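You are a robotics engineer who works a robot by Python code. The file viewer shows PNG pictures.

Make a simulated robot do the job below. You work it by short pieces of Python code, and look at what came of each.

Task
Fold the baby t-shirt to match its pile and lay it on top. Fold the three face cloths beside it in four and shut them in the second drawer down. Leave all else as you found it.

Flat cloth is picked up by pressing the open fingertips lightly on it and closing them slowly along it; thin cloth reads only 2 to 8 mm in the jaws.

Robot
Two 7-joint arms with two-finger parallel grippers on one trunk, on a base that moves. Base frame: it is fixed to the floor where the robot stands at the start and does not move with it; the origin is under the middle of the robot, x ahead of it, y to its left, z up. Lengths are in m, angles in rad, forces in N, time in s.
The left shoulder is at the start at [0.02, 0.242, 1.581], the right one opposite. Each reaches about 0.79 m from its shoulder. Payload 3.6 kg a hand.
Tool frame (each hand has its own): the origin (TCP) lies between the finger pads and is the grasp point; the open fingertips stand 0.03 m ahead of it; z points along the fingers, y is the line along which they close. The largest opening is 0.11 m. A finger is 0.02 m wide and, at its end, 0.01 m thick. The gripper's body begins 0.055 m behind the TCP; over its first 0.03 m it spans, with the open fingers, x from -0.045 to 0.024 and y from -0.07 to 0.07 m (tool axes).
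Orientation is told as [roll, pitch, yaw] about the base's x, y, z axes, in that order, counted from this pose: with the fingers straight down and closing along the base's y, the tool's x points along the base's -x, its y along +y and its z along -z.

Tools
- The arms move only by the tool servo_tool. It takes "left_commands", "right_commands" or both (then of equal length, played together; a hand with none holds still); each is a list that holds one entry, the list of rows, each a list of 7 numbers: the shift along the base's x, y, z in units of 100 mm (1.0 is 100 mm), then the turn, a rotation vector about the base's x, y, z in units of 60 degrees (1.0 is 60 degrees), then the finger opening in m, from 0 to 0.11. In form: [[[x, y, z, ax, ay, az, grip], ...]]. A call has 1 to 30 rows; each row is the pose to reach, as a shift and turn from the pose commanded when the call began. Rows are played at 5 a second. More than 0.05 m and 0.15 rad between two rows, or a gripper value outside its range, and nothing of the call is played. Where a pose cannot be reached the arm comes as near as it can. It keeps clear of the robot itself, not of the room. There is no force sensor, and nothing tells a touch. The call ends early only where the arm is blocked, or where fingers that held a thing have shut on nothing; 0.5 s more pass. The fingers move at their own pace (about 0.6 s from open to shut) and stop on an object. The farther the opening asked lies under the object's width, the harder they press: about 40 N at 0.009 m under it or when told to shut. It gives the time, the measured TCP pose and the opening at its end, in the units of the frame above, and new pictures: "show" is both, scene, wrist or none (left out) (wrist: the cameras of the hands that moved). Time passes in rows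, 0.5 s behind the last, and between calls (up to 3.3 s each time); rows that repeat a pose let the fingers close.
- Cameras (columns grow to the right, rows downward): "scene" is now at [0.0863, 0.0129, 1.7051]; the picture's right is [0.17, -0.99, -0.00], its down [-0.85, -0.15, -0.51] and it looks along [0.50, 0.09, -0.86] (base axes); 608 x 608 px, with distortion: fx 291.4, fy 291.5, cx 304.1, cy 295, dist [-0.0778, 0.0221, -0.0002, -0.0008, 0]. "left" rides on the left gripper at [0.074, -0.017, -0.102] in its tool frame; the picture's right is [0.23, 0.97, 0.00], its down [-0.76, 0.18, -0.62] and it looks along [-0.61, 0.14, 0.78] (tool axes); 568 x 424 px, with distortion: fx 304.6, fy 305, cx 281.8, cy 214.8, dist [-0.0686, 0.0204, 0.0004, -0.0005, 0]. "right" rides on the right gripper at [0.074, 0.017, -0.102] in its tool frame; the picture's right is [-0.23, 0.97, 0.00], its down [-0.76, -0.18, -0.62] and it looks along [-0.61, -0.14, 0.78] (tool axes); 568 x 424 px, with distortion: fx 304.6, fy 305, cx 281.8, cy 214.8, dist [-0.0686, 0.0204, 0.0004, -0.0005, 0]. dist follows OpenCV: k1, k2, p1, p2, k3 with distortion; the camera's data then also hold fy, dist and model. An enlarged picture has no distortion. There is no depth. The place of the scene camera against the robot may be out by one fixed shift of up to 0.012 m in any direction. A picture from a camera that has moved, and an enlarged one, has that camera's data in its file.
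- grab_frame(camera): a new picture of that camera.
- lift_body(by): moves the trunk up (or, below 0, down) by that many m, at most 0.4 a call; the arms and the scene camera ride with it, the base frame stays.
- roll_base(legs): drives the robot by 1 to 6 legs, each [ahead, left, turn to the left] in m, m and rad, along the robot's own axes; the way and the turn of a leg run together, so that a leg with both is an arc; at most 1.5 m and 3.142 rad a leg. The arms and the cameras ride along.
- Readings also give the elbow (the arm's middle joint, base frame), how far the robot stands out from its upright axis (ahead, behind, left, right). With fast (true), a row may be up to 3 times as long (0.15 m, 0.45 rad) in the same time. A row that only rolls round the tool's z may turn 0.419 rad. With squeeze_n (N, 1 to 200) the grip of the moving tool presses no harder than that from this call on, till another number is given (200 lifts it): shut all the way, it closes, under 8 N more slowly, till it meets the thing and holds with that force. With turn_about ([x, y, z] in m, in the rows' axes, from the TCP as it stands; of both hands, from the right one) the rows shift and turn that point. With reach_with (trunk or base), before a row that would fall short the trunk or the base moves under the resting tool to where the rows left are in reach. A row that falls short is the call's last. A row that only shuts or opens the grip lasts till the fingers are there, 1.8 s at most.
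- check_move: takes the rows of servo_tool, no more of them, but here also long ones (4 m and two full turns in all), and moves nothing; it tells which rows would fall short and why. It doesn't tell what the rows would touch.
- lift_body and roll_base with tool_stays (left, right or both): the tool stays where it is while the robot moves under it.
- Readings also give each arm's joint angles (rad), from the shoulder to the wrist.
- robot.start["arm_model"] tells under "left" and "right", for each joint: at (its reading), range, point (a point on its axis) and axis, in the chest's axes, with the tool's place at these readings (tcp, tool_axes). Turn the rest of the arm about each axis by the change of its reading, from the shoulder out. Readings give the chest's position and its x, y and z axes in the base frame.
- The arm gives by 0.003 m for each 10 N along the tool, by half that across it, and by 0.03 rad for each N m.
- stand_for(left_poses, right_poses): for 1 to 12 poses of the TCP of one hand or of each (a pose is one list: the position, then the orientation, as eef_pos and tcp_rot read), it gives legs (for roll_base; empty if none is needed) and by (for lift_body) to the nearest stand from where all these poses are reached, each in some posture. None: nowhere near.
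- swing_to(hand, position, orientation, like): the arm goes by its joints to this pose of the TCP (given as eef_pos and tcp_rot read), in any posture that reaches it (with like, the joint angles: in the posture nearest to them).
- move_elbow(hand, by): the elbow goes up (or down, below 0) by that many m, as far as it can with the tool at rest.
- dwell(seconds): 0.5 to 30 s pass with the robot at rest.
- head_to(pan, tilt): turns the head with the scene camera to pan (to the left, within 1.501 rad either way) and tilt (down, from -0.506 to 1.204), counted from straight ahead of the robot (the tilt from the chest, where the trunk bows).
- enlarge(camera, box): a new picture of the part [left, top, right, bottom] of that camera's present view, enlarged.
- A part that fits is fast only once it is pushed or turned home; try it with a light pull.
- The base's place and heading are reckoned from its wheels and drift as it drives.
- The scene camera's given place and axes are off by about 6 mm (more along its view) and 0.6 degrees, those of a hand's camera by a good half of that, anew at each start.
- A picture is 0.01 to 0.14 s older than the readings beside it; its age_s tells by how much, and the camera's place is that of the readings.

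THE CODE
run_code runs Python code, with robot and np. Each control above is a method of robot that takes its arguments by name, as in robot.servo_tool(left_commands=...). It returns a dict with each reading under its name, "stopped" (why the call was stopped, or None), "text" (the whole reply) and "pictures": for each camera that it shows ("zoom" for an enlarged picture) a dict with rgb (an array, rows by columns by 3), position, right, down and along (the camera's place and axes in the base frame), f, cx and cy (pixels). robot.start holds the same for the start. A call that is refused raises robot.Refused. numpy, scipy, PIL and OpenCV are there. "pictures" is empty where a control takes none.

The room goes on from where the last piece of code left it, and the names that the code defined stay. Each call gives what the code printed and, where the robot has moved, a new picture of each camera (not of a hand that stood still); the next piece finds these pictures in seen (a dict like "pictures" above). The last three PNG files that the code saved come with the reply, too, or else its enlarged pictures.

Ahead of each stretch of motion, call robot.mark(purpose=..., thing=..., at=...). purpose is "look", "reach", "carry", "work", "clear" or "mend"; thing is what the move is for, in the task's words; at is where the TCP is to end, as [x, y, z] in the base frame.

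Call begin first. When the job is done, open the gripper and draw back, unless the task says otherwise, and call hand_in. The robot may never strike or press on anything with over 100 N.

Request:
begin()

```text
The code runs in /workdir/runs/start0.
time_s: 0.0
left_eef_pos: [0.3783, 0.1723, 1.0999]
left_tcp_rot: [0.005, -0.009, 0.0]
left_gripper_width: 0.11
left_joint angles: [0.136, -0.061, -0.159, 1.576, 0.682, -2.121, 0.887]
left_elbow: [0.0911, 0.218, 1.2761]
right_eef_pos: [0.3709, -0.1699, 1.1198]
right_tcp_rot: [0.002, 0.007, 0.007]
right_gripper_width: 0.11
right_joint angles: [0.935, 0.628, -1.6, 1.656, -2.559, 1.466, -2.438]
right_elbow: [0.2369, -0.4009, 1.4201]
trunk travel left (down, up): [-0.694, 0.069]
robot x, y, heading: [0.002, 0.0032, -0.001]
stands out: [0.44, 0.27, 0.3, 0.47]
chest position: [0.0009, -0.0001, 1.5805]
chest axes: [[1.0, 0.0, -0.0016], [0.0, 1.0, 0.0001], [0.0016, -0.0001, 1.0]]
head pan, tilt: [0.171, 1.038]
at 0 s; pictures: scene, right, left
```

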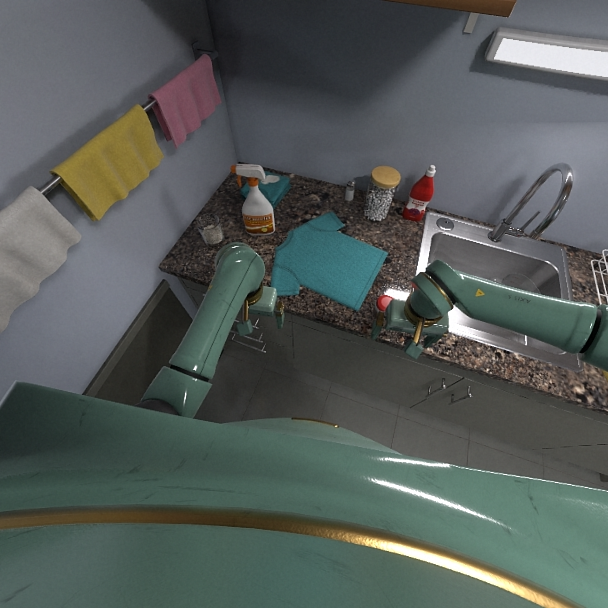

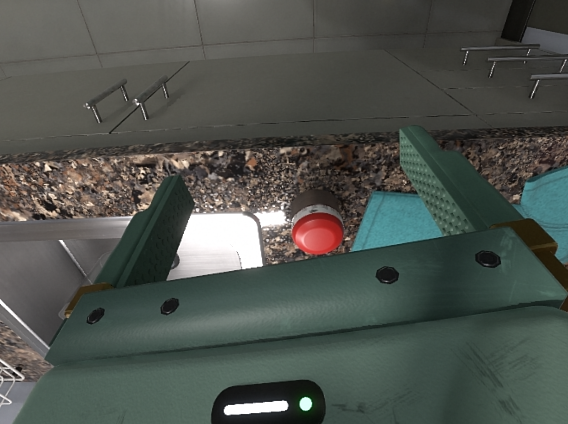

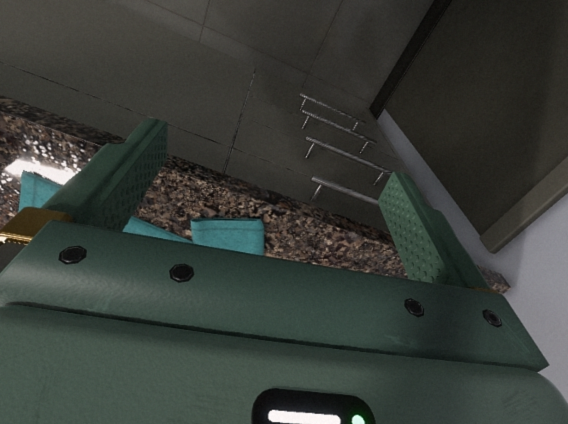

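```python
print(robot.start.keys())
print(robot.start['text'] if 'text' in robot.start else '')
print(robot.start['arm_model'])
s=robot.start['pictures']['scene']
print({k:v for k,v in s.items() if k!='rgb'})
r=robot.enlarge(camera='scene',box=[190,140,410,360])
print({k:v for k,v in r['pictures']['zoom'].items() if k!='rgb'}, r['pictures']['zoom']['rgb'].shape)
r=robot.enlarge(camera='scene',box=[210,145,320,255])
```

```text
dict_keys(['stopped', 'text', 'time_s', 'left_eef_pos', 'left_tcp_rot', 'left_gripper_width', 'left_joint angles', 'left_elbow', 'right_eef_pos', 'right_tcp_rot', 'right_gripper_width', 'right_joint angles', 'right_elbow', 'trunk travel left (down, up)', 'robot x, y, heading', 'stands out', 'chest position', 'chest axes', 'head pan, tilt', 'pictures', 'arm_model'])
time_s: 0.0
left_eef_pos: [0.3783, 0.1723, 1.0999]
left_tcp_rot: [0.005, -0.009, 0.0]
left_gripper_width: 0.11
left_joint angles: [0.136, -0.061, -0.159, 1.576, 0.682, -2.121, 0.887]
left_elbow: [0.0911, 0.218, 1.2761]
right_eef_pos: [0.3709, -0.1699, 1.1198]
right_tcp_rot: [0.002, 0.007, 0.007]
right_gripper_width: 0.11
right_joint angles: [0.935, 0.628, -1.6, 1.656, -2.559, 1.466, -2.438]
right_elbow: [0.2369, -0.4009, 1.4201]
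trunk travel left (down, up): [-0.694, 0.069]
robot x, y, heading: [0.002, 0.0032, -0.001]
stands out: [0.44, 0.27, 0.3, 0.47]
chest position: [0.0009, -0.0001, 1.5805]
chest axes: [[1.0, 0.0, -0.0016], [0.0, 1.0, 0.0001], [0.0016, -0.0001, 1.0]]
head pan, tilt: [0.171, 1.038]
{'left': {'at': [0.13701, -0.06056, -0.15795, 1.57656, 0.68277, -2.1197, 0.88593], 'range': [[-1.15192, 2.96706], [-0.40143, 2.56563], [-2.56563, 2.56563], [0.03491, 2.51327], [-2.86234, 2.86234], [-2.86234, 2.86234], [-3.00197, 3.00197]], 'point': [[0.0195, 0.1738, 0.0002], [0.0195, 0.2418, 0.0002], [0.0323, 0.2361, -0.0923], [0.0906, 0.2183, -0.304], [0.1847, 0.2021, -0.319], [0.3759, 0.1714, -0.2896], [0.3764, 0.1717, -0.3446]], 'axis': [[0.0, -1.0, 0.0001], [0.9906, 0.0, 0.1368], [-0.1366, 0.0606, 0.9888], [-0.164, -0.9857, 0.0378], [-0.9762, 0.1567, -0.1502], [-0.6761, -0.5503, 0.49], [-0.0103, -0.0059, 0.9999]], 'slides': [False, False, False, False, False, False, False], 'tcp': [0.3778, 0.1725, -0.4796], 'tool_axes': [[-1.0, 0.0006, -0.0103], [0.0006, 1.0, 0.0059], [0.0103, 0.0059, -0.9999]]}, 'right': {'at': [0.93619, 0.62779, -1.59977, 1.65579, -2.55883, 1.46677, -2.4384], 'range': [[-1.15192, 2.96706], [-0.40143, 2.56563], [-2.56563, 2.56563], [0.03491, 2.51327], [-2.86234, 2.86234], [-2.86234, 2.86234], [-3.00197, 3.00197]], 'point': [[0.0195, -0.1736, 0.0003], [0.0195, -0.2416, 0.0003], [0.0805, -0.2966, -0.0446], [0.2362, -0.4013, -0.1602], [0.293, -0.3375, -0.2054], [0.3711, -0.1699, -0.2698], [0.3708, -0.1698, -0.3248]], 'axis': [[0.0, -1.0, 0.0001], [-0.5926, 0.0, -0.8055], [0.6519, -0.5875, -0.4795], [0.606, 0.0235, 0.7951], [0.3988, 0.8559, -0.3293], [-0.5667, 0.6573, -0.4968], [-0.005, 0.0008, -1.0]], 'slides': [False, False, False, False, False, False, False], 'tcp': [0.3702, -0.1697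, -0.4598], 'tool_axes': [[-1.0, -0.0063, 0.005], [-0.0063, 1.0, 0.0008], [-0.005, 0.0008, -1.0]]}}
{'position': array([0.0863, 0.0129, 1.7051]), 'right': array([ 1.701e-01, -9.854e-01, -1.000e-04]), 'down': array([-0.8496, -0.1466, -0.5066]), 'along': array([ 0.4992,  0.0863, -0.8622]), 'f': 291.4, 'cx': 304.1, 'cy': 295.0, 'fy': 291.5, 'dist': array([-0.0778,  0.0221, -0.0002, -0.0008,  0.    ]), 'model': 'radial', 'age_s': 0.042}
{'position': array([0.0863, 0.0129, 1.7051]), 'right': array([ 1.701e-01, -9.854e-01, -1.000e-04]), 'down': array([-0.8496, -0.1466, -0.5066]), 'along': array([ 0.4992,  0.0863, -0.8622]), 'f': 781.0, 'cx': 314.9, 'cy': 429.7, 'age_s': 0.042} (608, 608, 3)
at 0 s; pictures: 002_zoom.png, 003_zoom.png
```

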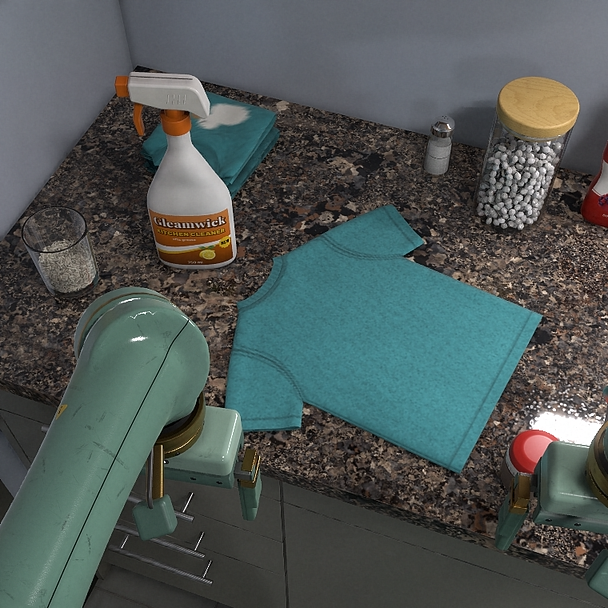

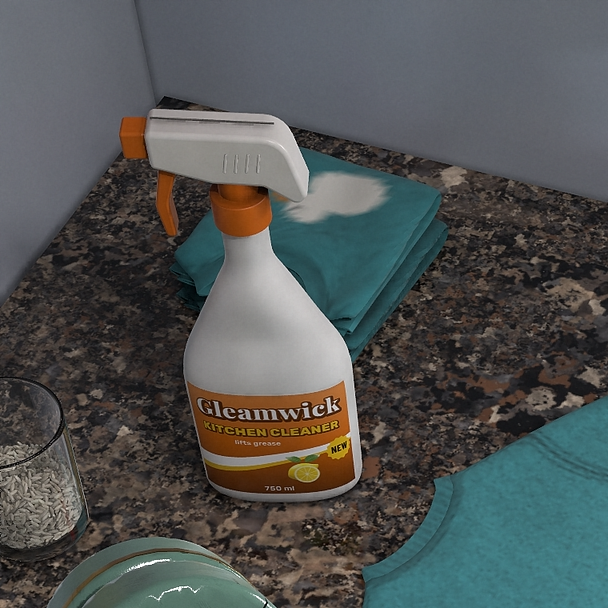

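```python
from PIL import Image
import cv2
def save(p,name):
    Image.fromarray(p['rgb']).save(name)
pics={}
pics['s0']=robot.start['pictures']['scene']
robot.mark(purpose='look',thing='face cloths and the pile',at=[0.3783,0.1723,1.0999])
r=robot.head_to(pan=0.9,tilt=0.7)
pics['s1']=r['pictures']['scene']; save(pics['s1'],'s1.png')
r=robot.head_to(pan=-0.7,tilt=0.7)
pics['s2']=r['pictures']['scene']; save(pics['s2'],'s2.png')
```

```text
at 4 s; pictures: scene, s1.png, s2.png
```

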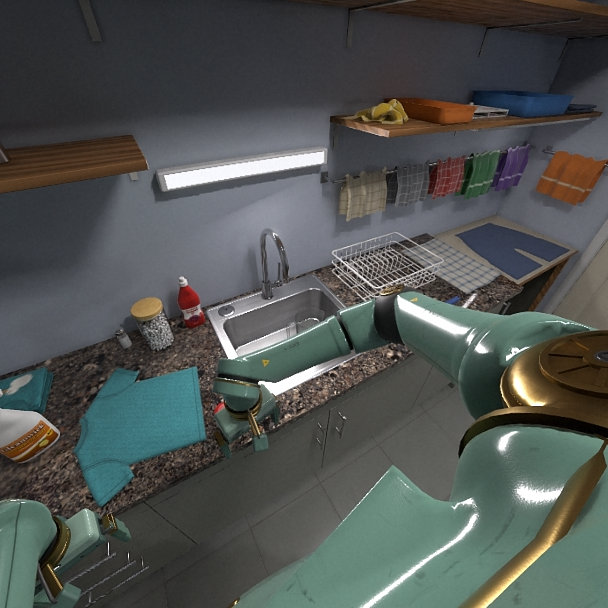

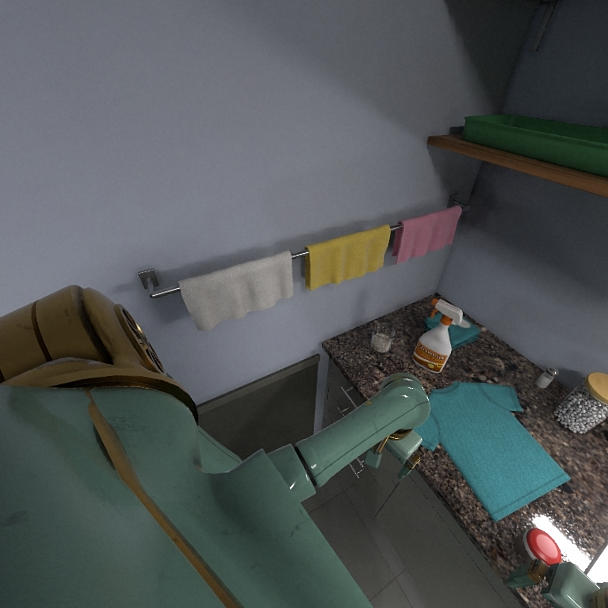

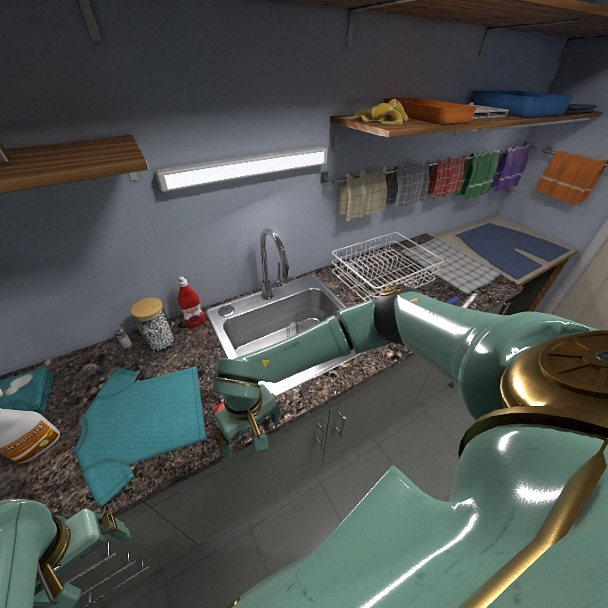

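```python
r=robot.head_to(pan=0.75,tilt=0.8)
pics['s3']=r['pictures']['scene']
def cam(p): return {k:(np.round(v,4) if isinstance(v,np.ndarray) else v) for k,v in p.items() if k!='rgb'}
for k in pics: print(k,cam(pics[k]))
def zoom(box,camera='scene',name=None):
    r=robot.enlarge(camera=camera,box=list(box)); p=r['pictures']['zoom']
    if name: pics[name]=p
    return p
zoom([110,140,330,360],name='z1');zoom([290,120,470,300],name='z2');zoom([360,240,460,340],name='z3')
```

```text
s0 {'position': array([0.0863, 0.0129, 1.7051]), 'right': array([ 1.701e-01, -9.854e-01, -1.000e-04]), 'down': array([-0.8496, -0.1466, -0.5066]), 'along': array([ 0.4992,  0.0863, -0.8622]), 'f': 291.4, 'cx': 304.1, 'cy': 295.0, 'fy': 291.5, 'dist': array([-0.0778,  0.0221, -0.0002, -0.0008,  0.    ]), 'model': 'radial', 'age_s': 0.042}
s1 {'position': array([0.0724, 0.0772, 1.735 ]), 'right': array([ 7.836e-01, -6.213e-01, -3.000e-04]), 'down': array([-0.4007, -0.505 , -0.7645]), 'along': array([ 0.4748,  0.5991, -0.6446]), 'f': 291.4, 'cx': 304.1, 'cy': 295.0, 'fy': 291.5, 'dist': array([-0.0778,  0.0221, -0.0002, -0.0008,  0.    ]), 'model': 'radial', 'age_s': 0.028}
s2 {'position': array([ 0.0867, -0.0635,  1.735 ]), 'right': array([-6.431e-01, -7.658e-01,  2.000e-04]), 'down': array([-0.4937,  0.4145, -0.7645]), 'along': array([ 0.5854, -0.4917, -0.6446]), 'f': 291.4, 'cx': 304.1, 'cy': 295.0, 'fy': 291.5, 'dist': array([-0.0778,  0.0221, -0.0002, -0.0008,  0.    ]), 'model': 'radial', 'age_s': 0.025}
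s3 {'position': array([0.0794, 0.0634, 1.7256]), 'right': array([ 6.811e-01, -7.322e-01, -3.000e-04]), 'down': array([-0.5246, -0.4878, -0.6977]), 'along': array([ 0.5107,  0.4754, -0.7164]), 'f': 291.4, 'cx': 304.1, 'cy': 295.0, 'fy': 291.5, 'dist': array([-0.0778,  0.0221, -0.0002, -0.0008,  0.    ]), 'model': 'radial', 'age_s': 0.023}
at 6 s; pictures: scene, 008_zoom.png, 009_zoom.png, 010_zoom.png
```

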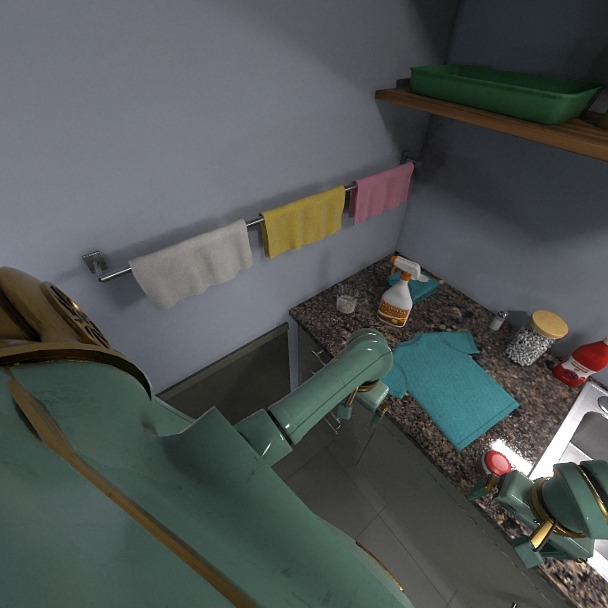

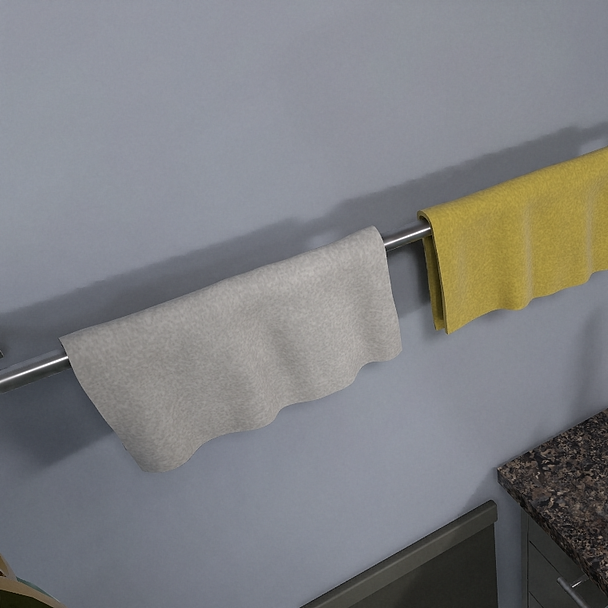

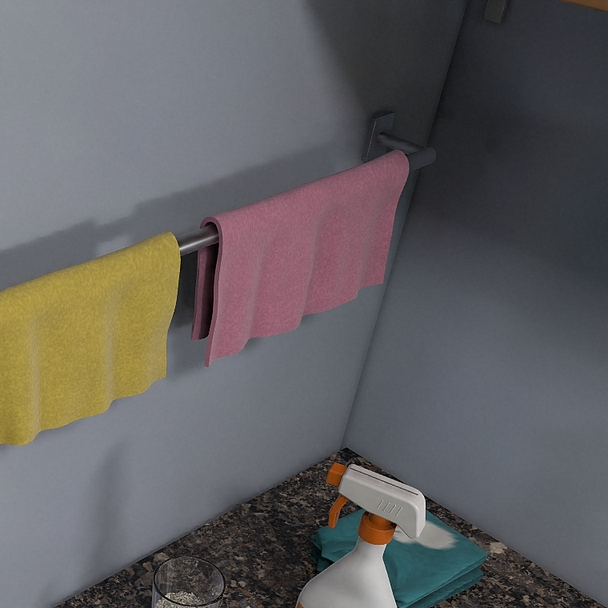

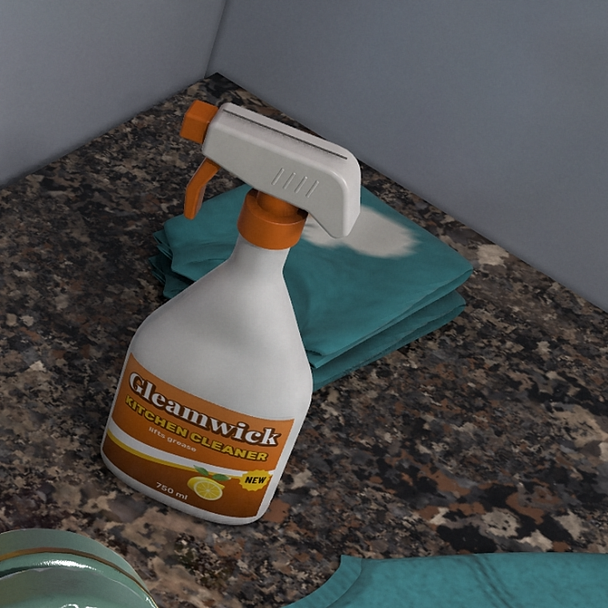

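```python
def ray(p,u,v):
    fx=p['f']; fy=p.get('fy',fx)
    if p.get('dist') is not None:
        K=np.array([[fx,0,p['cx']],[0,fy,p['cy']],[0,0,1]])
        xy=cv2.undistortPointsIter(np.array([[[u,v]]],float),K,np.array(p['dist']),None,None,(3,50,1e-9))[0,0]
    else: xy=np.array([(u-p['cx'])/fx,(v-p['cy'])/fy])
    d=xy[0]*np.array(p['right'])+xy[1]*np.array(p['down'])+np.array(p['along'])
    return np.array(p['position']),d/np.linalg.norm(d)
def proj(p,X):
    X=np.atleast_2d(np.array(X,float))-np.array(p['position'])
    c=np.stack([X@p['right'],X@p['down'],X@p['along']],1)
    x=c[:,0]/c[:,2];y=c[:,1]/c[:,2]
    if p.get('dist') is not None:
        k1,k2,p1,p2,k3=p['dist'];r2=x*x+y*y;g=1+k1*r2+k2*r2*r2+k3*r2**3
        x,y=x*g+2*p1*x*y+p2*(r2+2*x*x),y*g+p1*(r2+2*y*y)+2*p2*x*y
    return np.stack([p['f']*x+p['cx'],p.get('fy',p['f'])*y+p['cy']],1)
def onz(p,u,v,z):
    o,d=ray(p,u,v); return o+d*(z-o[2])/d[2]
def onplane(p,u,v,ax,val):
    o,d=ray(p,u,v); return o+d*(val-o[ax])/d[ax]
def tri(*obs):
    A=np.zeros((3,3));b=np.zeros(3);rs=[]
    for p,u,v in obs:
        o,d=ray(p,u,v);M=np.eye(3)-np.outer(d,d);A+=M;b+=M@o;rs.append((o,M))
    X=np.linalg.solve(A,b)
    return np.round(X,4),[round(float(np.linalg.norm(M@(X-o))),4) for o,M in rs]
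def crop(p,box,name,scale=4):
    im=Image.fromarray(p['rgb']).crop(box); im=im.resize((im.width*scale,im.height*scale),Image.BICUBIC); im.save(name)
pics['l0']=robot.start['pictures']['left'];pics['r0']=robot.start['pictures']['right']
print(cam(pics['l0']),cam(pics['r0']))
zoom([370,315,530,475],name='z4')
zoom([0,120,300,330],'left',name='zl');zoom([260,110,568,320],'right',name='zr')
for k in ['z4','zl','zr']: print(cam(pics[k]),pics[k]['rgb'].shape)
```

```text
{'position': array([0.3039, 0.1547, 1.2016]), 'right': array([-0.2272,  0.9739,  0.0028]), 'down': array([0.7571, 0.1749, 0.6294]), 'along': array([ 0.6125,  0.1451, -0.7771]), 'f': 304.6, 'cx': 281.8, 'cy': 214.8, 'fy': 305.0, 'dist': array([-0.0686,  0.0204,  0.0004, -0.0005,  0.    ]), 'model': 'radial', 'age_s': 0.034} {'position': array([ 0.2977, -0.1531,  1.2222]), 'right': array([ 0.2206,  0.9754, -0.0025]), 'down': array([ 0.768 , -0.1721,  0.6168]), 'along': array([ 0.6012, -0.138 , -0.7871]), 'f': 304.6, 'cx': 281.8, 'cy': 214.8, 'fy': 305.0, 'dist': array([-0.0686,  0.0204,  0.0004, -0.0005,  0.    ]), 'model': 'radial', 'age_s': 0.029}
{'position': array([0.0794, 0.0634, 1.7256]), 'right': array([ 6.811e-01, -7.322e-01, -3.000e-04]), 'down': array([-0.5246, -0.4878, -0.6977]), 'along': array([ 0.5107,  0.4754, -0.7164]), 'f': 1014.9, 'cx': -230.8, 'cy': -64.8, 'age_s': 0.023} (608, 608, 3)
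{'position': array([0.304 , 0.1547, 1.2016]), 'right': array([-0.2273,  0.9739,  0.0028]), 'down': array([0.7571, 0.175 , 0.6294]), 'along': array([ 0.6125,  0.1452, -0.7771]), 'f': 549.7, 'cx': 534.6, 'cy': 191.3, 'age_s': 0.048} (421, 568, 3)
{'position': array([ 0.2977, -0.1531,  1.2222]), 'right': array([ 0.2206,  0.9754, -0.0025]), 'down': array([ 0.7681, -0.1721,  0.6168]), 'along': array([ 0.6012, -0.138 , -0.7871]), 'f': 533.7, 'cx': 38.4, 'cy': 210.4, 'age_s': 0.043} (421, 568, 3)
at 6 s; pictures: 012_zoom.png, 013_zoom.png, 014_zoom.png
```

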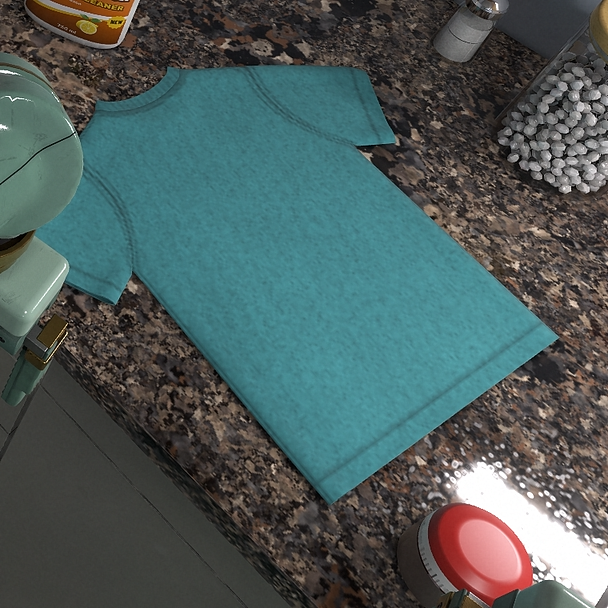

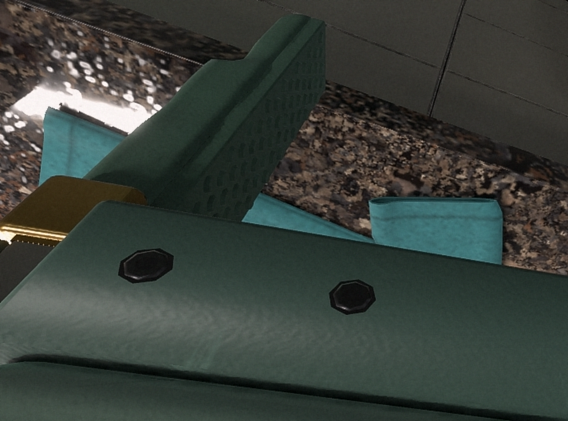

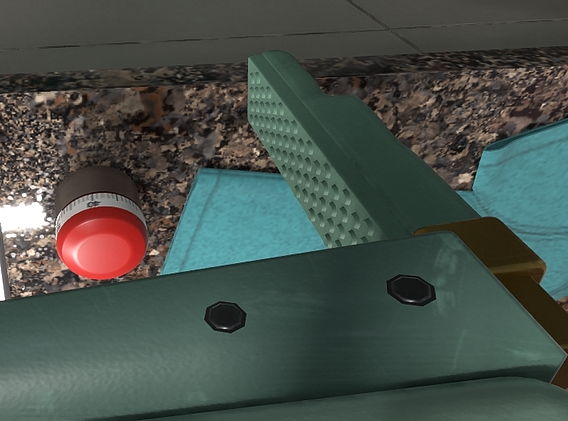

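```python
print('hem near',tri((pics['z4'],332,504),(pics['zl'],47,108),(pics['zr'],201,168)))
print('hem near lr',tri((pics['zl'],47,108),(pics['zr'],201,168)))
print('sleeve low',tri((pics['z4'],116,304),(pics['zl'],370,200),(pics['zr'],483,148)))
print('sleeve low lr',tri((pics['zl'],370,200),(pics['zr'],483,148)))
print('pit',tri((pics['z4'],133,272),(pics['zl'],374,242),(pics['zr'],473,191)))
# rail
for a,b in [((1,1),(1,1))]: pass
crop(pics['s1'],(130,180,480,340),'a.png',3)
crop(pics['s3'],(70,140,430,320),'b.png',3)
crop(pics['s0'],(0,30,240,340),'c.png',3)
```

```text
hem near (array([ 0.5227, -0.0873,  0.9145]), [0.0071, 0.0086, 0.0025])
hem near lr (array([ 0.5279, -0.0884,  0.9135]), [0.005, 0.005])
sleeve low (array([0.5508, 0.1015, 0.9131]), [0.0076, 0.01, 0.0043])
sleeve low lr (array([0.5563, 0.1009, 0.9122]), [0.0065, 0.0065])
pit (array([0.5871, 0.1052, 0.9139]), [0.0092, 0.0113, 0.0051])
at 6 s; pictures: a.png, b.png, c.png
```

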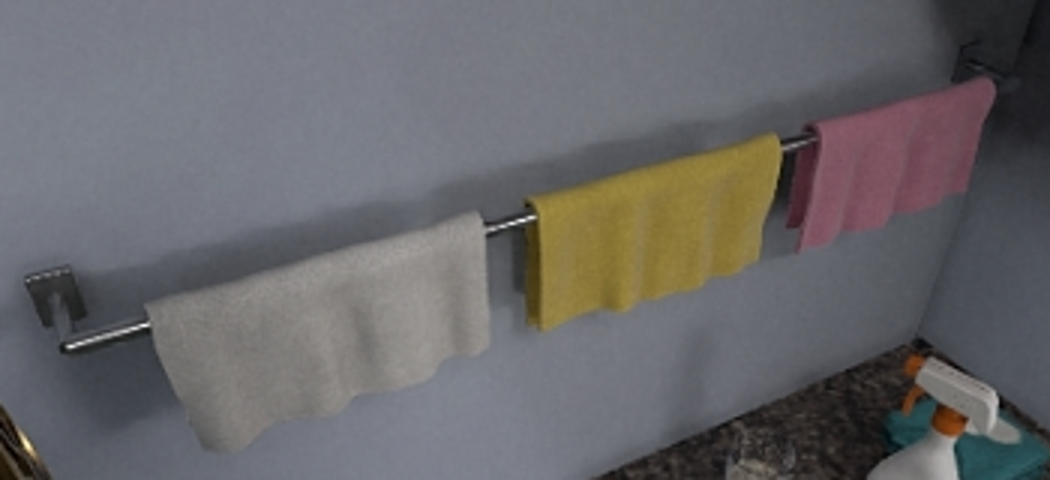

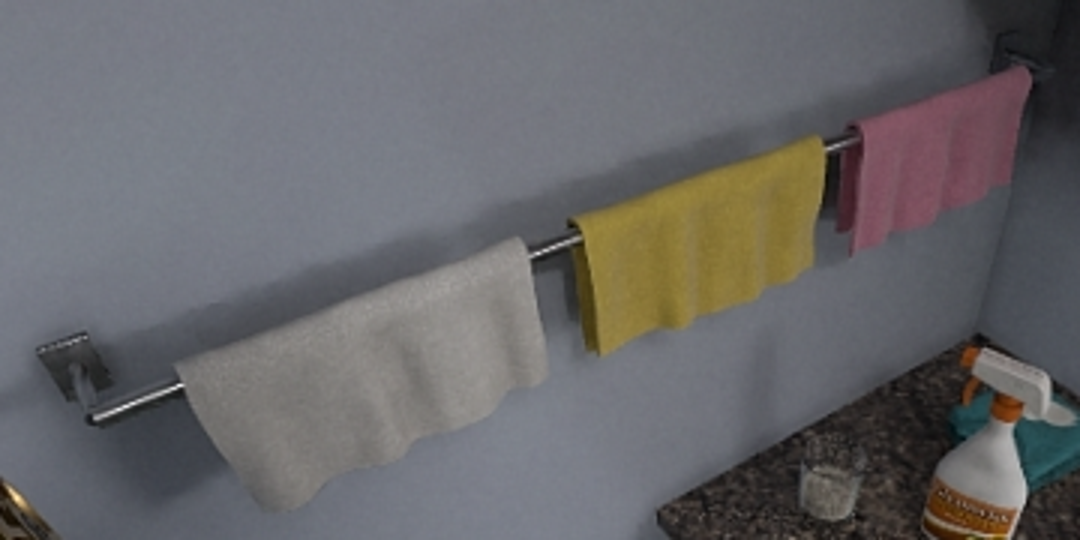

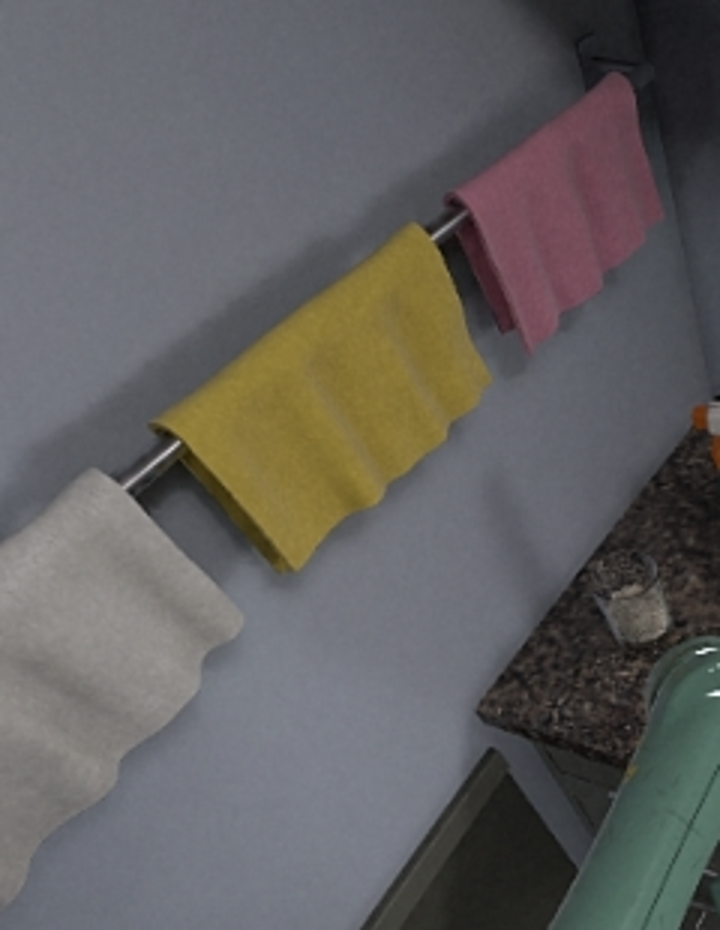

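```python
def topdown(p,z,xr,yr,res=0.001,name=None,grid=0.05,pts=None):
    xs=np.arange(xr[1],xr[0],-res);ys=np.arange(yr[1],yr[0],-res)
    X,Y=np.meshgrid(xs,ys,indexing='ij')
    P=np.stack([X.ravel(),Y.ravel(),np.full(X.size,z)],1)
    uv=proj(p,P).astype(np.float32)
    im=cv2.remap(p['rgb'],uv[:,0].reshape(X.shape),uv[:,1].reshape(X.shape),cv2.INTER_CUBIC).copy()
    if grid:
        ov=im.copy()
        for x in np.arange(np.ceil(xr[0]/grid)*grid,xr[1],grid):
            r=int(round((xr[1]-x)/res));cv2.line(ov,(0,r),(im.shape[1],r),(255,255,0),1)
        for y in np.arange(np.ceil(yr[0]/grid)*grid,yr[1],grid):
            c=int(round((yr[1]-y)/res));cv2.line(ov,(c,0),(c,im.shape[0]),(255,255,0),1)
        im=cv2.addWeighted(im,0.75,ov,0.25,0)
        for x in np.arange(np.ceil(xr[0]/grid)*grid,xr[1],grid):
            r=int(round((xr[1]-x)/res));cv2.putText(im,'%.2f'%x,(0,r),0,0.4,(255,255,0),1)
        for y in np.arange(np.ceil(yr[0]/grid)*grid,yr[1],grid):
            c=int(round((yr[1]-y)/res));cv2.putText(im,'%.2f'%y,(c-15,12),0,0.4,(255,255,0),1)
    if pts is not None:
        for q in pts: cv2.circle(im,(int(round((yr[1]-q[1])/res)),int(round((xr[1]-q[0])/res))),3,(255,0,0),-1)
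    if name: Image.fromarray(im).save(name)
    return im
topdown(pics['s0'],0.91,(0.35,1.2),(-0.4,0.7),name='a.png')
zoom([280,230,560,510],name='z5')
topdown(pics['z5'],0.91,(0.35,1.2),(-0.4,0.7),name='b.png');
```

```text
at 6 s; pictures: a.png, b.png
```

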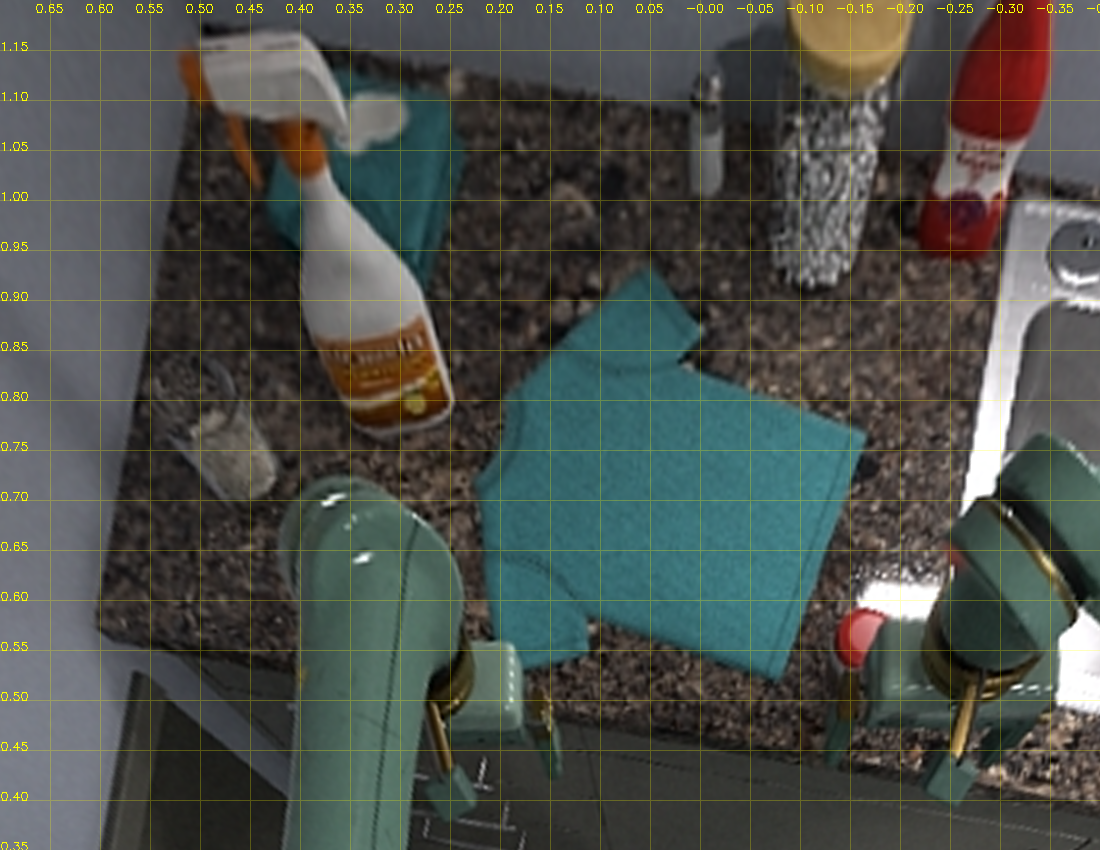

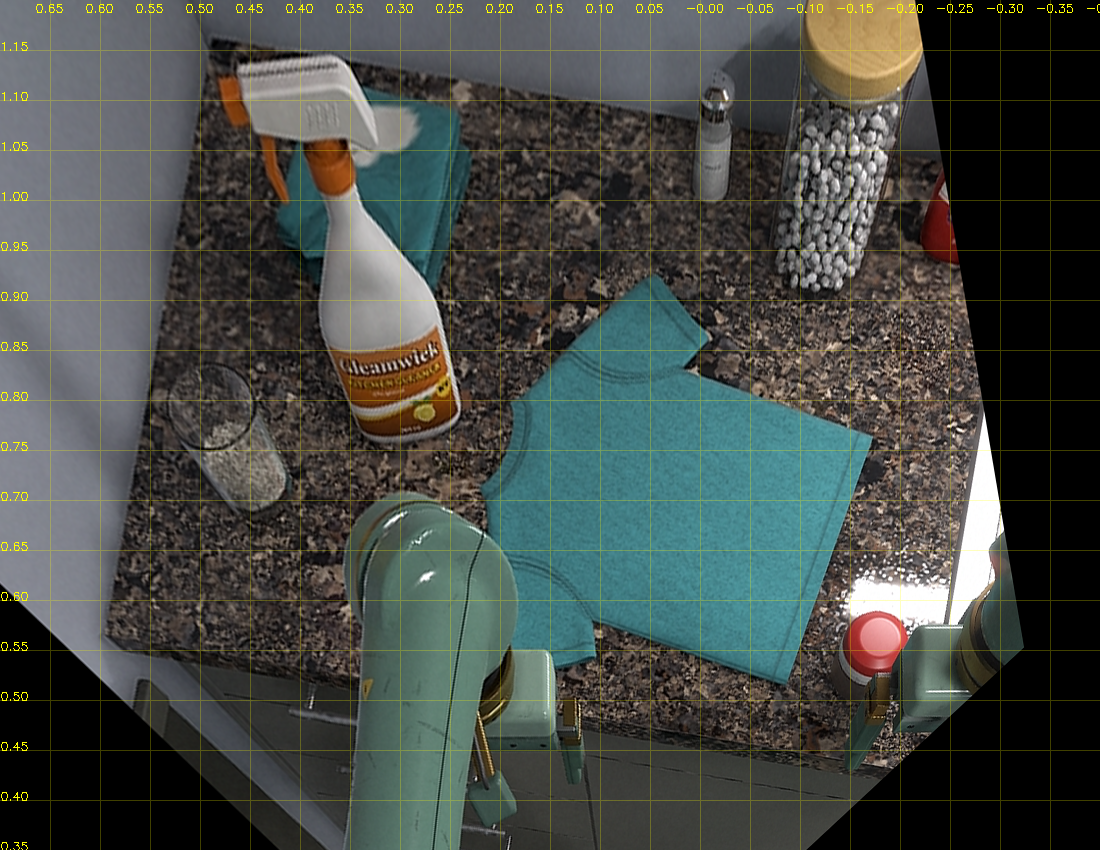

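```python
zoom([200,40,460,240],'left',name='zl2');zoom([400,10,568,140],'right',name='zr2');zoom([150,290,400,540],name='z6')
for P in [([[0.9,0.06,0.93,0,0,0],[0.55,0.15,0.93,0,0,0]],[[0.76,-0.15,0.93,0,0,0],[0.53,-0.08,0.93,0,0,0]]),([[1.0,0.33,0.98,0,0,0]],None)]:
    kw={'left_poses':P[0]}
    if P[1]: kw['right_poses']=P[1]
    r=robot.stand_for(**kw); print(r['text'])
```

```text
legs: [[0.225, 0.225, 0.0], [0.0, 0.0, -0.524]]
by: -0.6
legs: [[0.3, 0.3, 0.0], [0.0, 0.0, -1.047]]
by: -0.3
at 6 s; pictures: scene, 016_zoom.png, 017_zoom.png, 018_zoom.png
```

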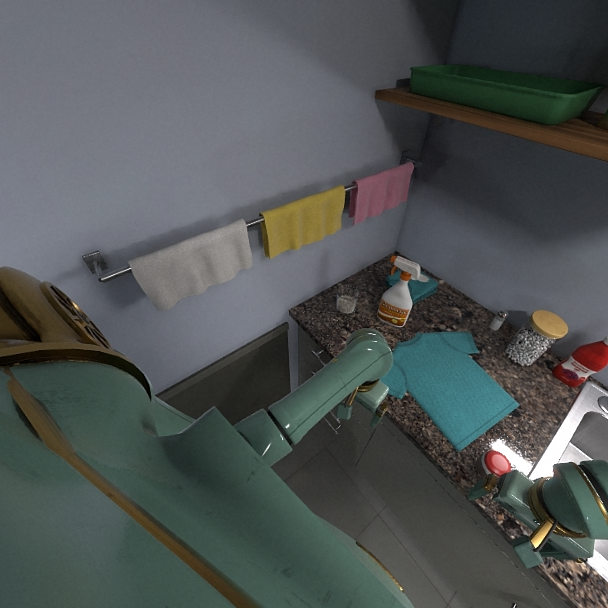

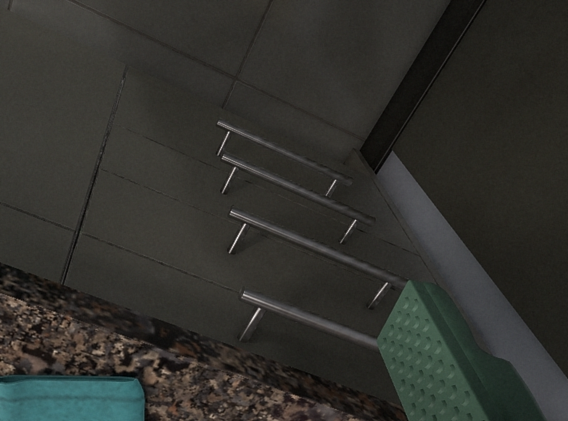

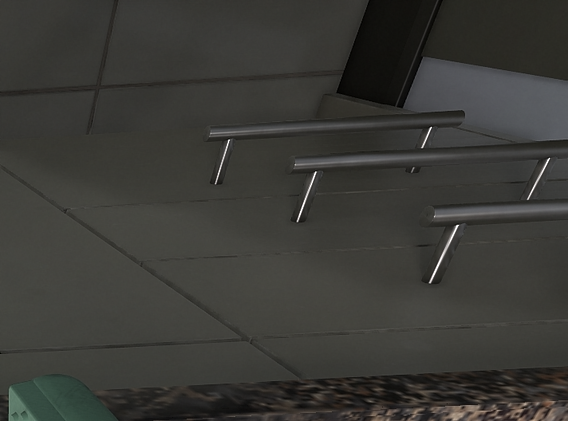

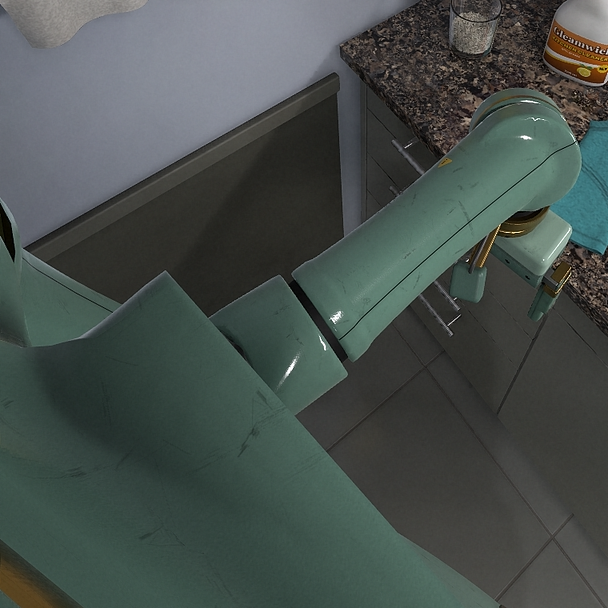

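```python
TH=np.radians(-9.6)
def room(X,th=None):
    th=TH if th is None else th
    X=np.array(X,float);c,s=np.cos(th),np.sin(th)
    return np.round(np.array([c*X[0]+s*X[1],-s*X[0]+c*X[1],X[2]]),4)
def base(A,th=None):
    th=TH if th is None else th
    c,s=np.cos(th),np.sin(th)
    return np.array([c*A[0]-s*A[1],s*A[0]+c*A[1],A[2]])
for n,l,rr in [('h2',(232,213),(428,215)),('h3',(222,157),(294,164)),('h4',(219,124),(209,133)),('h4 far',(350,182),(461,117)),('h2 post',(231,252),(431,282)),('seam12',(81,233),(250,343)),('seam23',(100,168),(141,262))]:
    X,e=tri((pics['zl2'],*l),(pics['zr2'],*rr));print(n,X,room(X),e)
# counter edge
for uv in [(160,266),(398,252)]: pass
print(room(onz(pics['z6'],340,45,0.91)), room(onz(pics['z2'],344,447,0.91)))
# rail points
for n,a,b,c in [('pink near corner',(800,251),(852,256),(530,353)),('yellow corner',(541,329),(602,355),(294,571)),('pink far corner',(967,192),(1012,183),(663,216)),('yel top near',(530,198),(573,217),(155,423))]:
    X,e=tri((pics['s1'],130+a[0]/3,180+a[1]/3),(pics['s3'],70+b[0]/3,140+b[1]/3),(pics['s0'],c[0]/3,30+c[1]/3));print(n,X,room(X),e)
print(robot.stand_for.__doc__)
r=robot.check_move(left_commands=[[[3.0,0,-1.5,0,0,0,0.05]]]);print(r['text'])
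```

```text
h2 [0.5307 0.2604 0.6513] [0.4798 0.3453 0.6513] [0.0091, 0.0091]
h3 [0.5283 0.258  0.5127] [0.4779 0.3425 0.5127] [0.0093, 0.0093]
h4 [0.5318 0.2628 0.3786] [0.4805 0.3478 0.3786] [0.0107, 0.0107]
h4 far [0.5626 0.4552 0.387 ] [0.4788 0.5426 0.387 ] [0.0112, 0.0112]
h2 post [0.5694 0.2701 0.6557] [0.5164 0.3613 0.6557] [0.0081, 0.0081]
seam12 [0.5473 0.1285 0.7271] [0.5182 0.218  0.7271] [0.0058, 0.0058]
seam23 [0.5462 0.1298 0.5805] [0.5169 0.2191 0.5805] [0.0075, 0.0075]
[0.4597 0.6806 0.91  ] [1.0619 0.6759 0.91  ]
pink near corner [0.7091 0.452  1.271 ] [0.6238 0.5639 1.271 ] [0.0012, 0.0026, 0.0033]
yellow corner [0.4263 0.4964 1.2897] [0.3375 0.5605 1.2897] [0.0019, 0.0016, 0.0022]
pink far corner [0.9135 0.3976 1.2894] [0.8344 0.5444 1.2894] [0.0025, 0.0017, 0.0033]
yel top near [0.4343 0.5221 1.3979] [0.3411 0.5872 1.3979] [0.0021, 0.0004, 0.0025]
None
left hand would fall short: row 1 (row 1: the arm is stretched; short by 0.194 m and 0.0 rad; the last pose is in reach with the trunk moved by -0.55 m; with reach_with the robot looks for a place from which the rows are in reach)
at 6 s; pictures: scene
```

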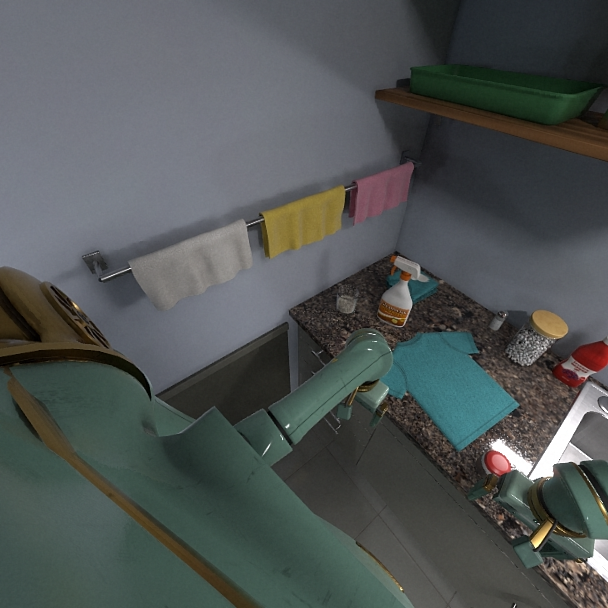

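```python
for x in [0.45,0.5,0.55,0.58,0.6,0.62,0.64,0.66,0.68,0.7,0.72,0.75,0.8,0.85]:
    r=robot.check_move(left_commands=[[[(x-0.3783)*10,0.7,-1.7,0,0,0,0.05]]]);print(x,r['text'][20:230])
print(r.keys())
```

```text
0.45  short: row 1 (row 1: the arm is stretched; short by 0.029 m and 0.0 rad; the last pose is in reach with the trunk moved by -0.1 m; with reach_with the robot looks for a place from which the rows are in reach)
0.5  short: row 1 (row 1: the arm is stretched; short by 0.065 m and 0.0 rad; the last pose is in reach with the trunk moved by -0.2 m; with reach_with the robot looks for a place from which the rows are in reach)
0.55  short: row 1 (row 1: the arm is stretched; short by 0.102 m and 0.0 rad; the last pose is in reach with the trunk moved by -0.25 m; with reach_with the robot looks for a place from which the rows are in reach)
0.58  short: row 1 (row 1: the arm is stretched; short by 0.125 m and 0.0 rad; the last pose is in reach with the trunk moved by -0.3 m; with reach_with the robot looks for a place from which the rows are in reach)
0.6  short: row 1 (row 1: the arm is stretched; short by 0.141 m and 0.0 rad; the last pose is in reach with the trunk moved by -0.35 m; with reach_with the robot looks for a place from which the rows are in reach)
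0.62  short: row 1 (row 1: the arm is stretched; short by 0.157 m and 0.0 rad; the last pose is in reach with the trunk moved by -0.4 m; with reach_with the robot looks for a place from which the rows are in reach)
0.64  short: row 1 (row 1: the arm is stretched; short by 0.173 m and 0.0 rad; the last pose is in reach with the trunk moved by -0.45 m; with reach_with the robot looks for a place from which the rows are in reach)
0.66  short: row 1 (row 1: the arm is stretched; short by 0.19 m and 0.0 rad; the last pose is in reach with the trunk moved by -0.5 m; with reach_with the robot looks for a place from which the rows are in reach)
0.68  short: row 1 (row 1: the arm is stretched; short by 0.206 m and 0.0 rad; the last pose is in reach with the trunk moved by -0.55 m; with reach_with the robot looks for a place from which the rows are in reach)
0.7  short: row 1 (row 1: the arm is stretched; short by 0.224 m and 0.0 rad; the last pose is in reach with the trunk moved by -0.5 m; with reach_with the robot looks for a place from which the rows are in reach)
0.72  short: row 1 (row 1: the arm is stretched; short by 0.241 m and 0.0 rad; the last pose is in reach with the trunk moved by -0.55 m; with reach_with the robot looks for a place from which the rows are in reach)
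0.75  short: row 1 (row 1: the arm is stretched; short by 0.266 m and 0.0 rad; the last pose is in reach with the trunk moved by -0.65 m; with reach_with the robot looks for a place from which the rows are in reach)
0.8  short: row 1 (row 1: the arm is stretched; short by 0.311 m and 0.0 rad; no clear posture reaches the last pose from here; it does with the base 0.3 m ahead and 0.0 to the left and the trunk moved by -0.3; wit
0.85  short: row 1 (row 1: the arm is stretched; short by 0.357 m and 0.0 rad; no clear posture reaches the last pose from here; it does with the base 0.3 m ahead and 0.0 to the left and the trunk moved by -0.3; wit
dict_keys(['stopped', 'text', 'left hand would fall short', 'pictures'])
at 6 s; pictures: scene
```

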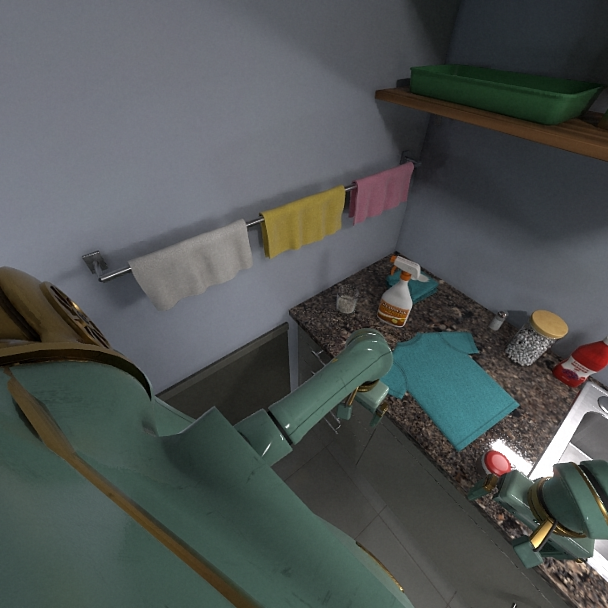

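```python
robot.mark(purpose='reach',thing='baby t-shirt',at=[0.3783,0.1723,1.0999])
r=robot.lift_body(by=-0.4,tool_stays='both');print(r['text']);last=r
```

```text
time_s: 6.4
left_eef_pos: [0.3788, 0.172, 1.1]
left_tcp_rot: [0.005, -0.009, 0.0]
left_gripper_width: 0.11
left_joint angles: [0.138, -0.084, -0.138, 1.616, 0.7, -2.189, 0.904]
left_elbow: [0.0919, 0.2121, 1.2643]
left hand out of reach, approached as far as the arm can: row 1
right_eef_pos: [0.3714, -0.1697, 1.1199]
right_tcp_rot: [0.002, 0.007, 0.007]
right_gripper_width: 0.11
right_joint angles: [0.958, 0.642, -1.595, 1.693, -2.555, 1.499, -2.438]
right_elbow: [0.2391, -0.4048, 1.4129]
trunk travel left (down, up): [-0.678, 0.085]
robot x, y, heading: [0.002, 0.0032, -0.001]
stands out: [0.44, 0.27, 0.3, 0.47]
chest position: [0.0009, 0.0, 1.5674]
chest axes: [[1.0, 0.0, -0.002], [0.0, 1.0, 0.0], [0.002, 0.0, 1.0]]
head pan, tilt: [0.749, 0.798]
at 6 s; pictures: scene
```

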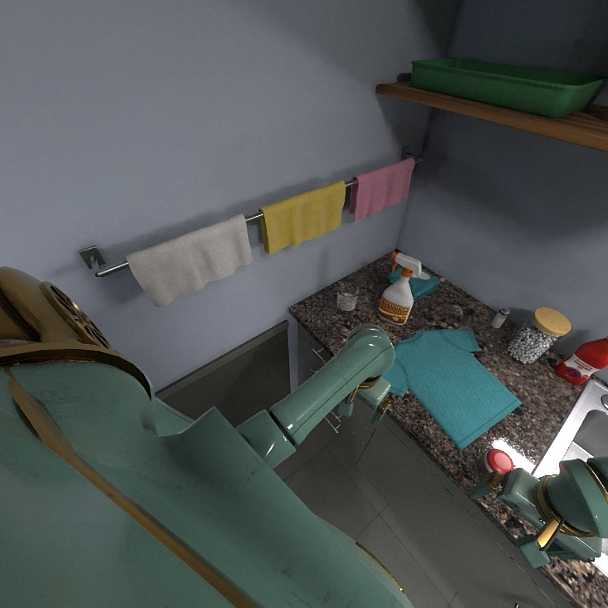

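```python
from scipy.spatial.transform import Rotation as Rot
from scipy.optimize import least_squares
AM=robot.start['arm_model']
R0=np.diag([-1.,1,-1])
def rpy2R(e): return Rot.from_euler('xyz',e).as_matrix()@R0
def R2rpy(R): return Rot.from_matrix(R@R0.T).as_euler('xyz')
def rodr(k,a):
    K=np.array([[0,-k[2],k[1]],[k[2],0,-k[0]],[-k[1],k[0],0]]);return np.eye(3)+np.sin(a)*K+(1-np.cos(a))*K@K
_M={h:dict(at=np.array(AM[h]['at']),P=np.array(AM[h]['point']),A=np.array(AM[h]['axis'])/np.linalg.norm(AM[h]['axis'],axis=1)[:,None],tcp=np.array(AM[h]['tcp']),T=np.array(AM[h]['tool_axes']).T,rng=np.array(AM[h]['range'])) for h in AM}
def fk(h,q,chest=None):
    m=_M[h];R=np.eye(3);t=np.zeros(3);pts=[];axs=[]
    for i in range(7):
        pts.append(R@m['P'][i]+t);axs.append(R@m['A'][i])
        Ri=rodr(m['A'][i],q[i]-m['at'][i]);t=t+R@(m['P'][i]-Ri@m['P'][i]);R=R@Ri
    p=R@m['tcp']+t;T=R@m['T'];pts=np.array(pts);axs=np.array(axs)
    if chest is not None:
        c,C=chest;p=C@p+c;T=C@T;pts=pts@C.T+c;axs=axs@C.T
    return p,T,pts,axs
def chest_of(r): return np.array(r['chest position']),np.array(r['chest axes']).T
for h in ['left','right']:
    p,T,pts,_=fk(h,last[h+'_joint angles'],chest_of(last));print(p,R2rpy(T),pts[3],pts[5])
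    p,T,pts,axs=fk(h,np.zeros(7));print(np.round(p,3),np.round(T,2),np.round(pts,3),np.round(axs,2))
def ik(h,p,T,chest,q0,elbow=None,w=0.0,margin=0.08):
    m=_M[h];lo=m['rng'][:,0]+margin;hi=m['rng'][:,1]-margin
    q=np.clip(np.array(q0,float),lo,hi);q0=q.copy()
    for it in range(150):
        pp,TT,pts,axs=fk(h,q,chest)
        e=np.r_[p-pp,0.3*Rot.from_matrix(T@TT.T).as_rotvec()]
        if np.linalg.norm(e)<2e-4: break
        J=np.vstack([np.cross(axs,pp-pts).T,0.3*axs.T])
        free=np.ones(7,bool)
        for _ in range(3):
            Jf=J*free;dq=Jf.T@np.linalg.solve(Jf@Jf.T+4e-4*np.eye(6),e)
            bad=((q>=hi-1e-6)&(dq>0))|((q<=lo+1e-6)&(dq<0))
            if not bad.any(): break
            free&=~bad
        dq*=min(1,0.3/(np.abs(dq).max()+1e-9));q=np.clip(q+dq,lo,hi)
    pp,TT,pts,axs=fk(h,q,chest)
    return q,np.linalg.norm(p-pp),np.linalg.norm(Rot.from_matrix(T@TT.T).as_rotvec()),pts
def ikall(h,p,T,chest,n=40,seed=0):
    rg=np.random.default_rng(seed);m=_M[h];out=[]
    for i in range(n):
        q,e1,e2,pts=ik(h,np.array(p,float),T,chest,rg.uniform(m['rng'][:,0],m['rng'][:,1]))
        if e1<0.001 and e2<0.005: out.append((q,pts))
    return out
np.set_printoptions(precision=3,suppress=True,linewidth=160)
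for q,pts in sorted(ikall('left',[0.38,0.17,1.1],R0,(np.array([0,0,1.18]),np.eye(3))),key=lambda s:s[1][3][2]): print(q,pts[3])
```

```text
[0.37778291 0.17136747 1.10008956] [ 0.0040148  -0.00667367 -0.00104557] [0.09119818 0.21158875 1.26388286] [0.37657192 0.17062517 1.29009732]
[ 0.02   0.242 -0.79 ] [[-1.  0.  0.]
 [ 0.  1. -0.]
 [-0. -0. -1.]] [[ 0.02   0.174  0.   ]
 [ 0.02   0.242  0.   ]
 [ 0.02   0.242 -0.093]
 [ 0.049  0.242 -0.312]
 [ 0.02   0.242 -0.404]
 [ 0.02   0.242 -0.6  ]
 [ 0.02   0.242 -0.655]] [[ 0.   -1.    0.  ]
 [ 1.   -0.    0.  ]
 [-0.    0.    1.  ]
 [-0.   -1.    0.  ]
 [-0.    0.    1.  ]
 [-0.   -0.87  0.5 ]
 [-0.    0.    1.  ]]
[ 0.37050824 -0.16949632  1.12022886] [0.00109644 0.00765464 0.00476888] [ 0.23844406 -0.40511215  1.41292122] [ 0.37191309 -0.16974861  1.31022612]
[ 0.02  -0.242 -0.79 ] [[-1.  0.  0.]
 [ 0.  1. -0.]
 [-0. -0. -1.]] [[ 0.02  -0.174  0.   ]
 [ 0.019 -0.242  0.   ]
 [ 0.02  -0.242 -0.093]
 [ 0.049 -0.242 -0.312]
 [ 0.02  -0.242 -0.404]
 [ 0.02  -0.242 -0.6  ]
 [ 0.02  -0.242 -0.655]] [[ 0.   -1.    0.  ]
 [-1.    0.   -0.  ]
 [ 0.   -0.   -1.  ]
 [-0.   -1.    0.  ]
 [ 0.   -0.   -1.  ]
 [ 0.   -0.87 -0.5 ]
 [ 0.   -0.   -1.  ]]
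[ 1.47   0.661 -1.077  1.958  2.782 -2.665  2.416] [0.282 0.413 1.168]
[ 1.578  0.699 -1.214  1.958 -2.367  2.445 -2.8  ] [0.276 0.422 1.192]
[ 1.803  0.737 -1.493  1.958 -2.056  2.131 -2.63 ] [0.263 0.43  1.24 ]
[-1.072  2.422  1.32   1.958  2.525 -1.835  1.759] [0.245 0.426 1.295]
[-0.899  2.472  1.102  1.958  2.541 -1.648  1.613] [0.232 0.415 1.332]
[-0.866  2.486  1.06   1.958  2.548 -1.612  1.582] [0.229 0.412 1.34 ]
[-0.865  2.486  1.059  1.958  2.548 -1.611  1.582] [0.229 0.412 1.34 ]
[-0.865  2.486  1.059  1.959 -1.553  1.611 -2.519] [0.229 0.412 1.34 ]
[ 2.351  0.618 -2.18   1.958  2.57  -1.527  1.509] [0.222 0.403 1.357]
at 6 s; pictures: none, as the robot has not moved
```

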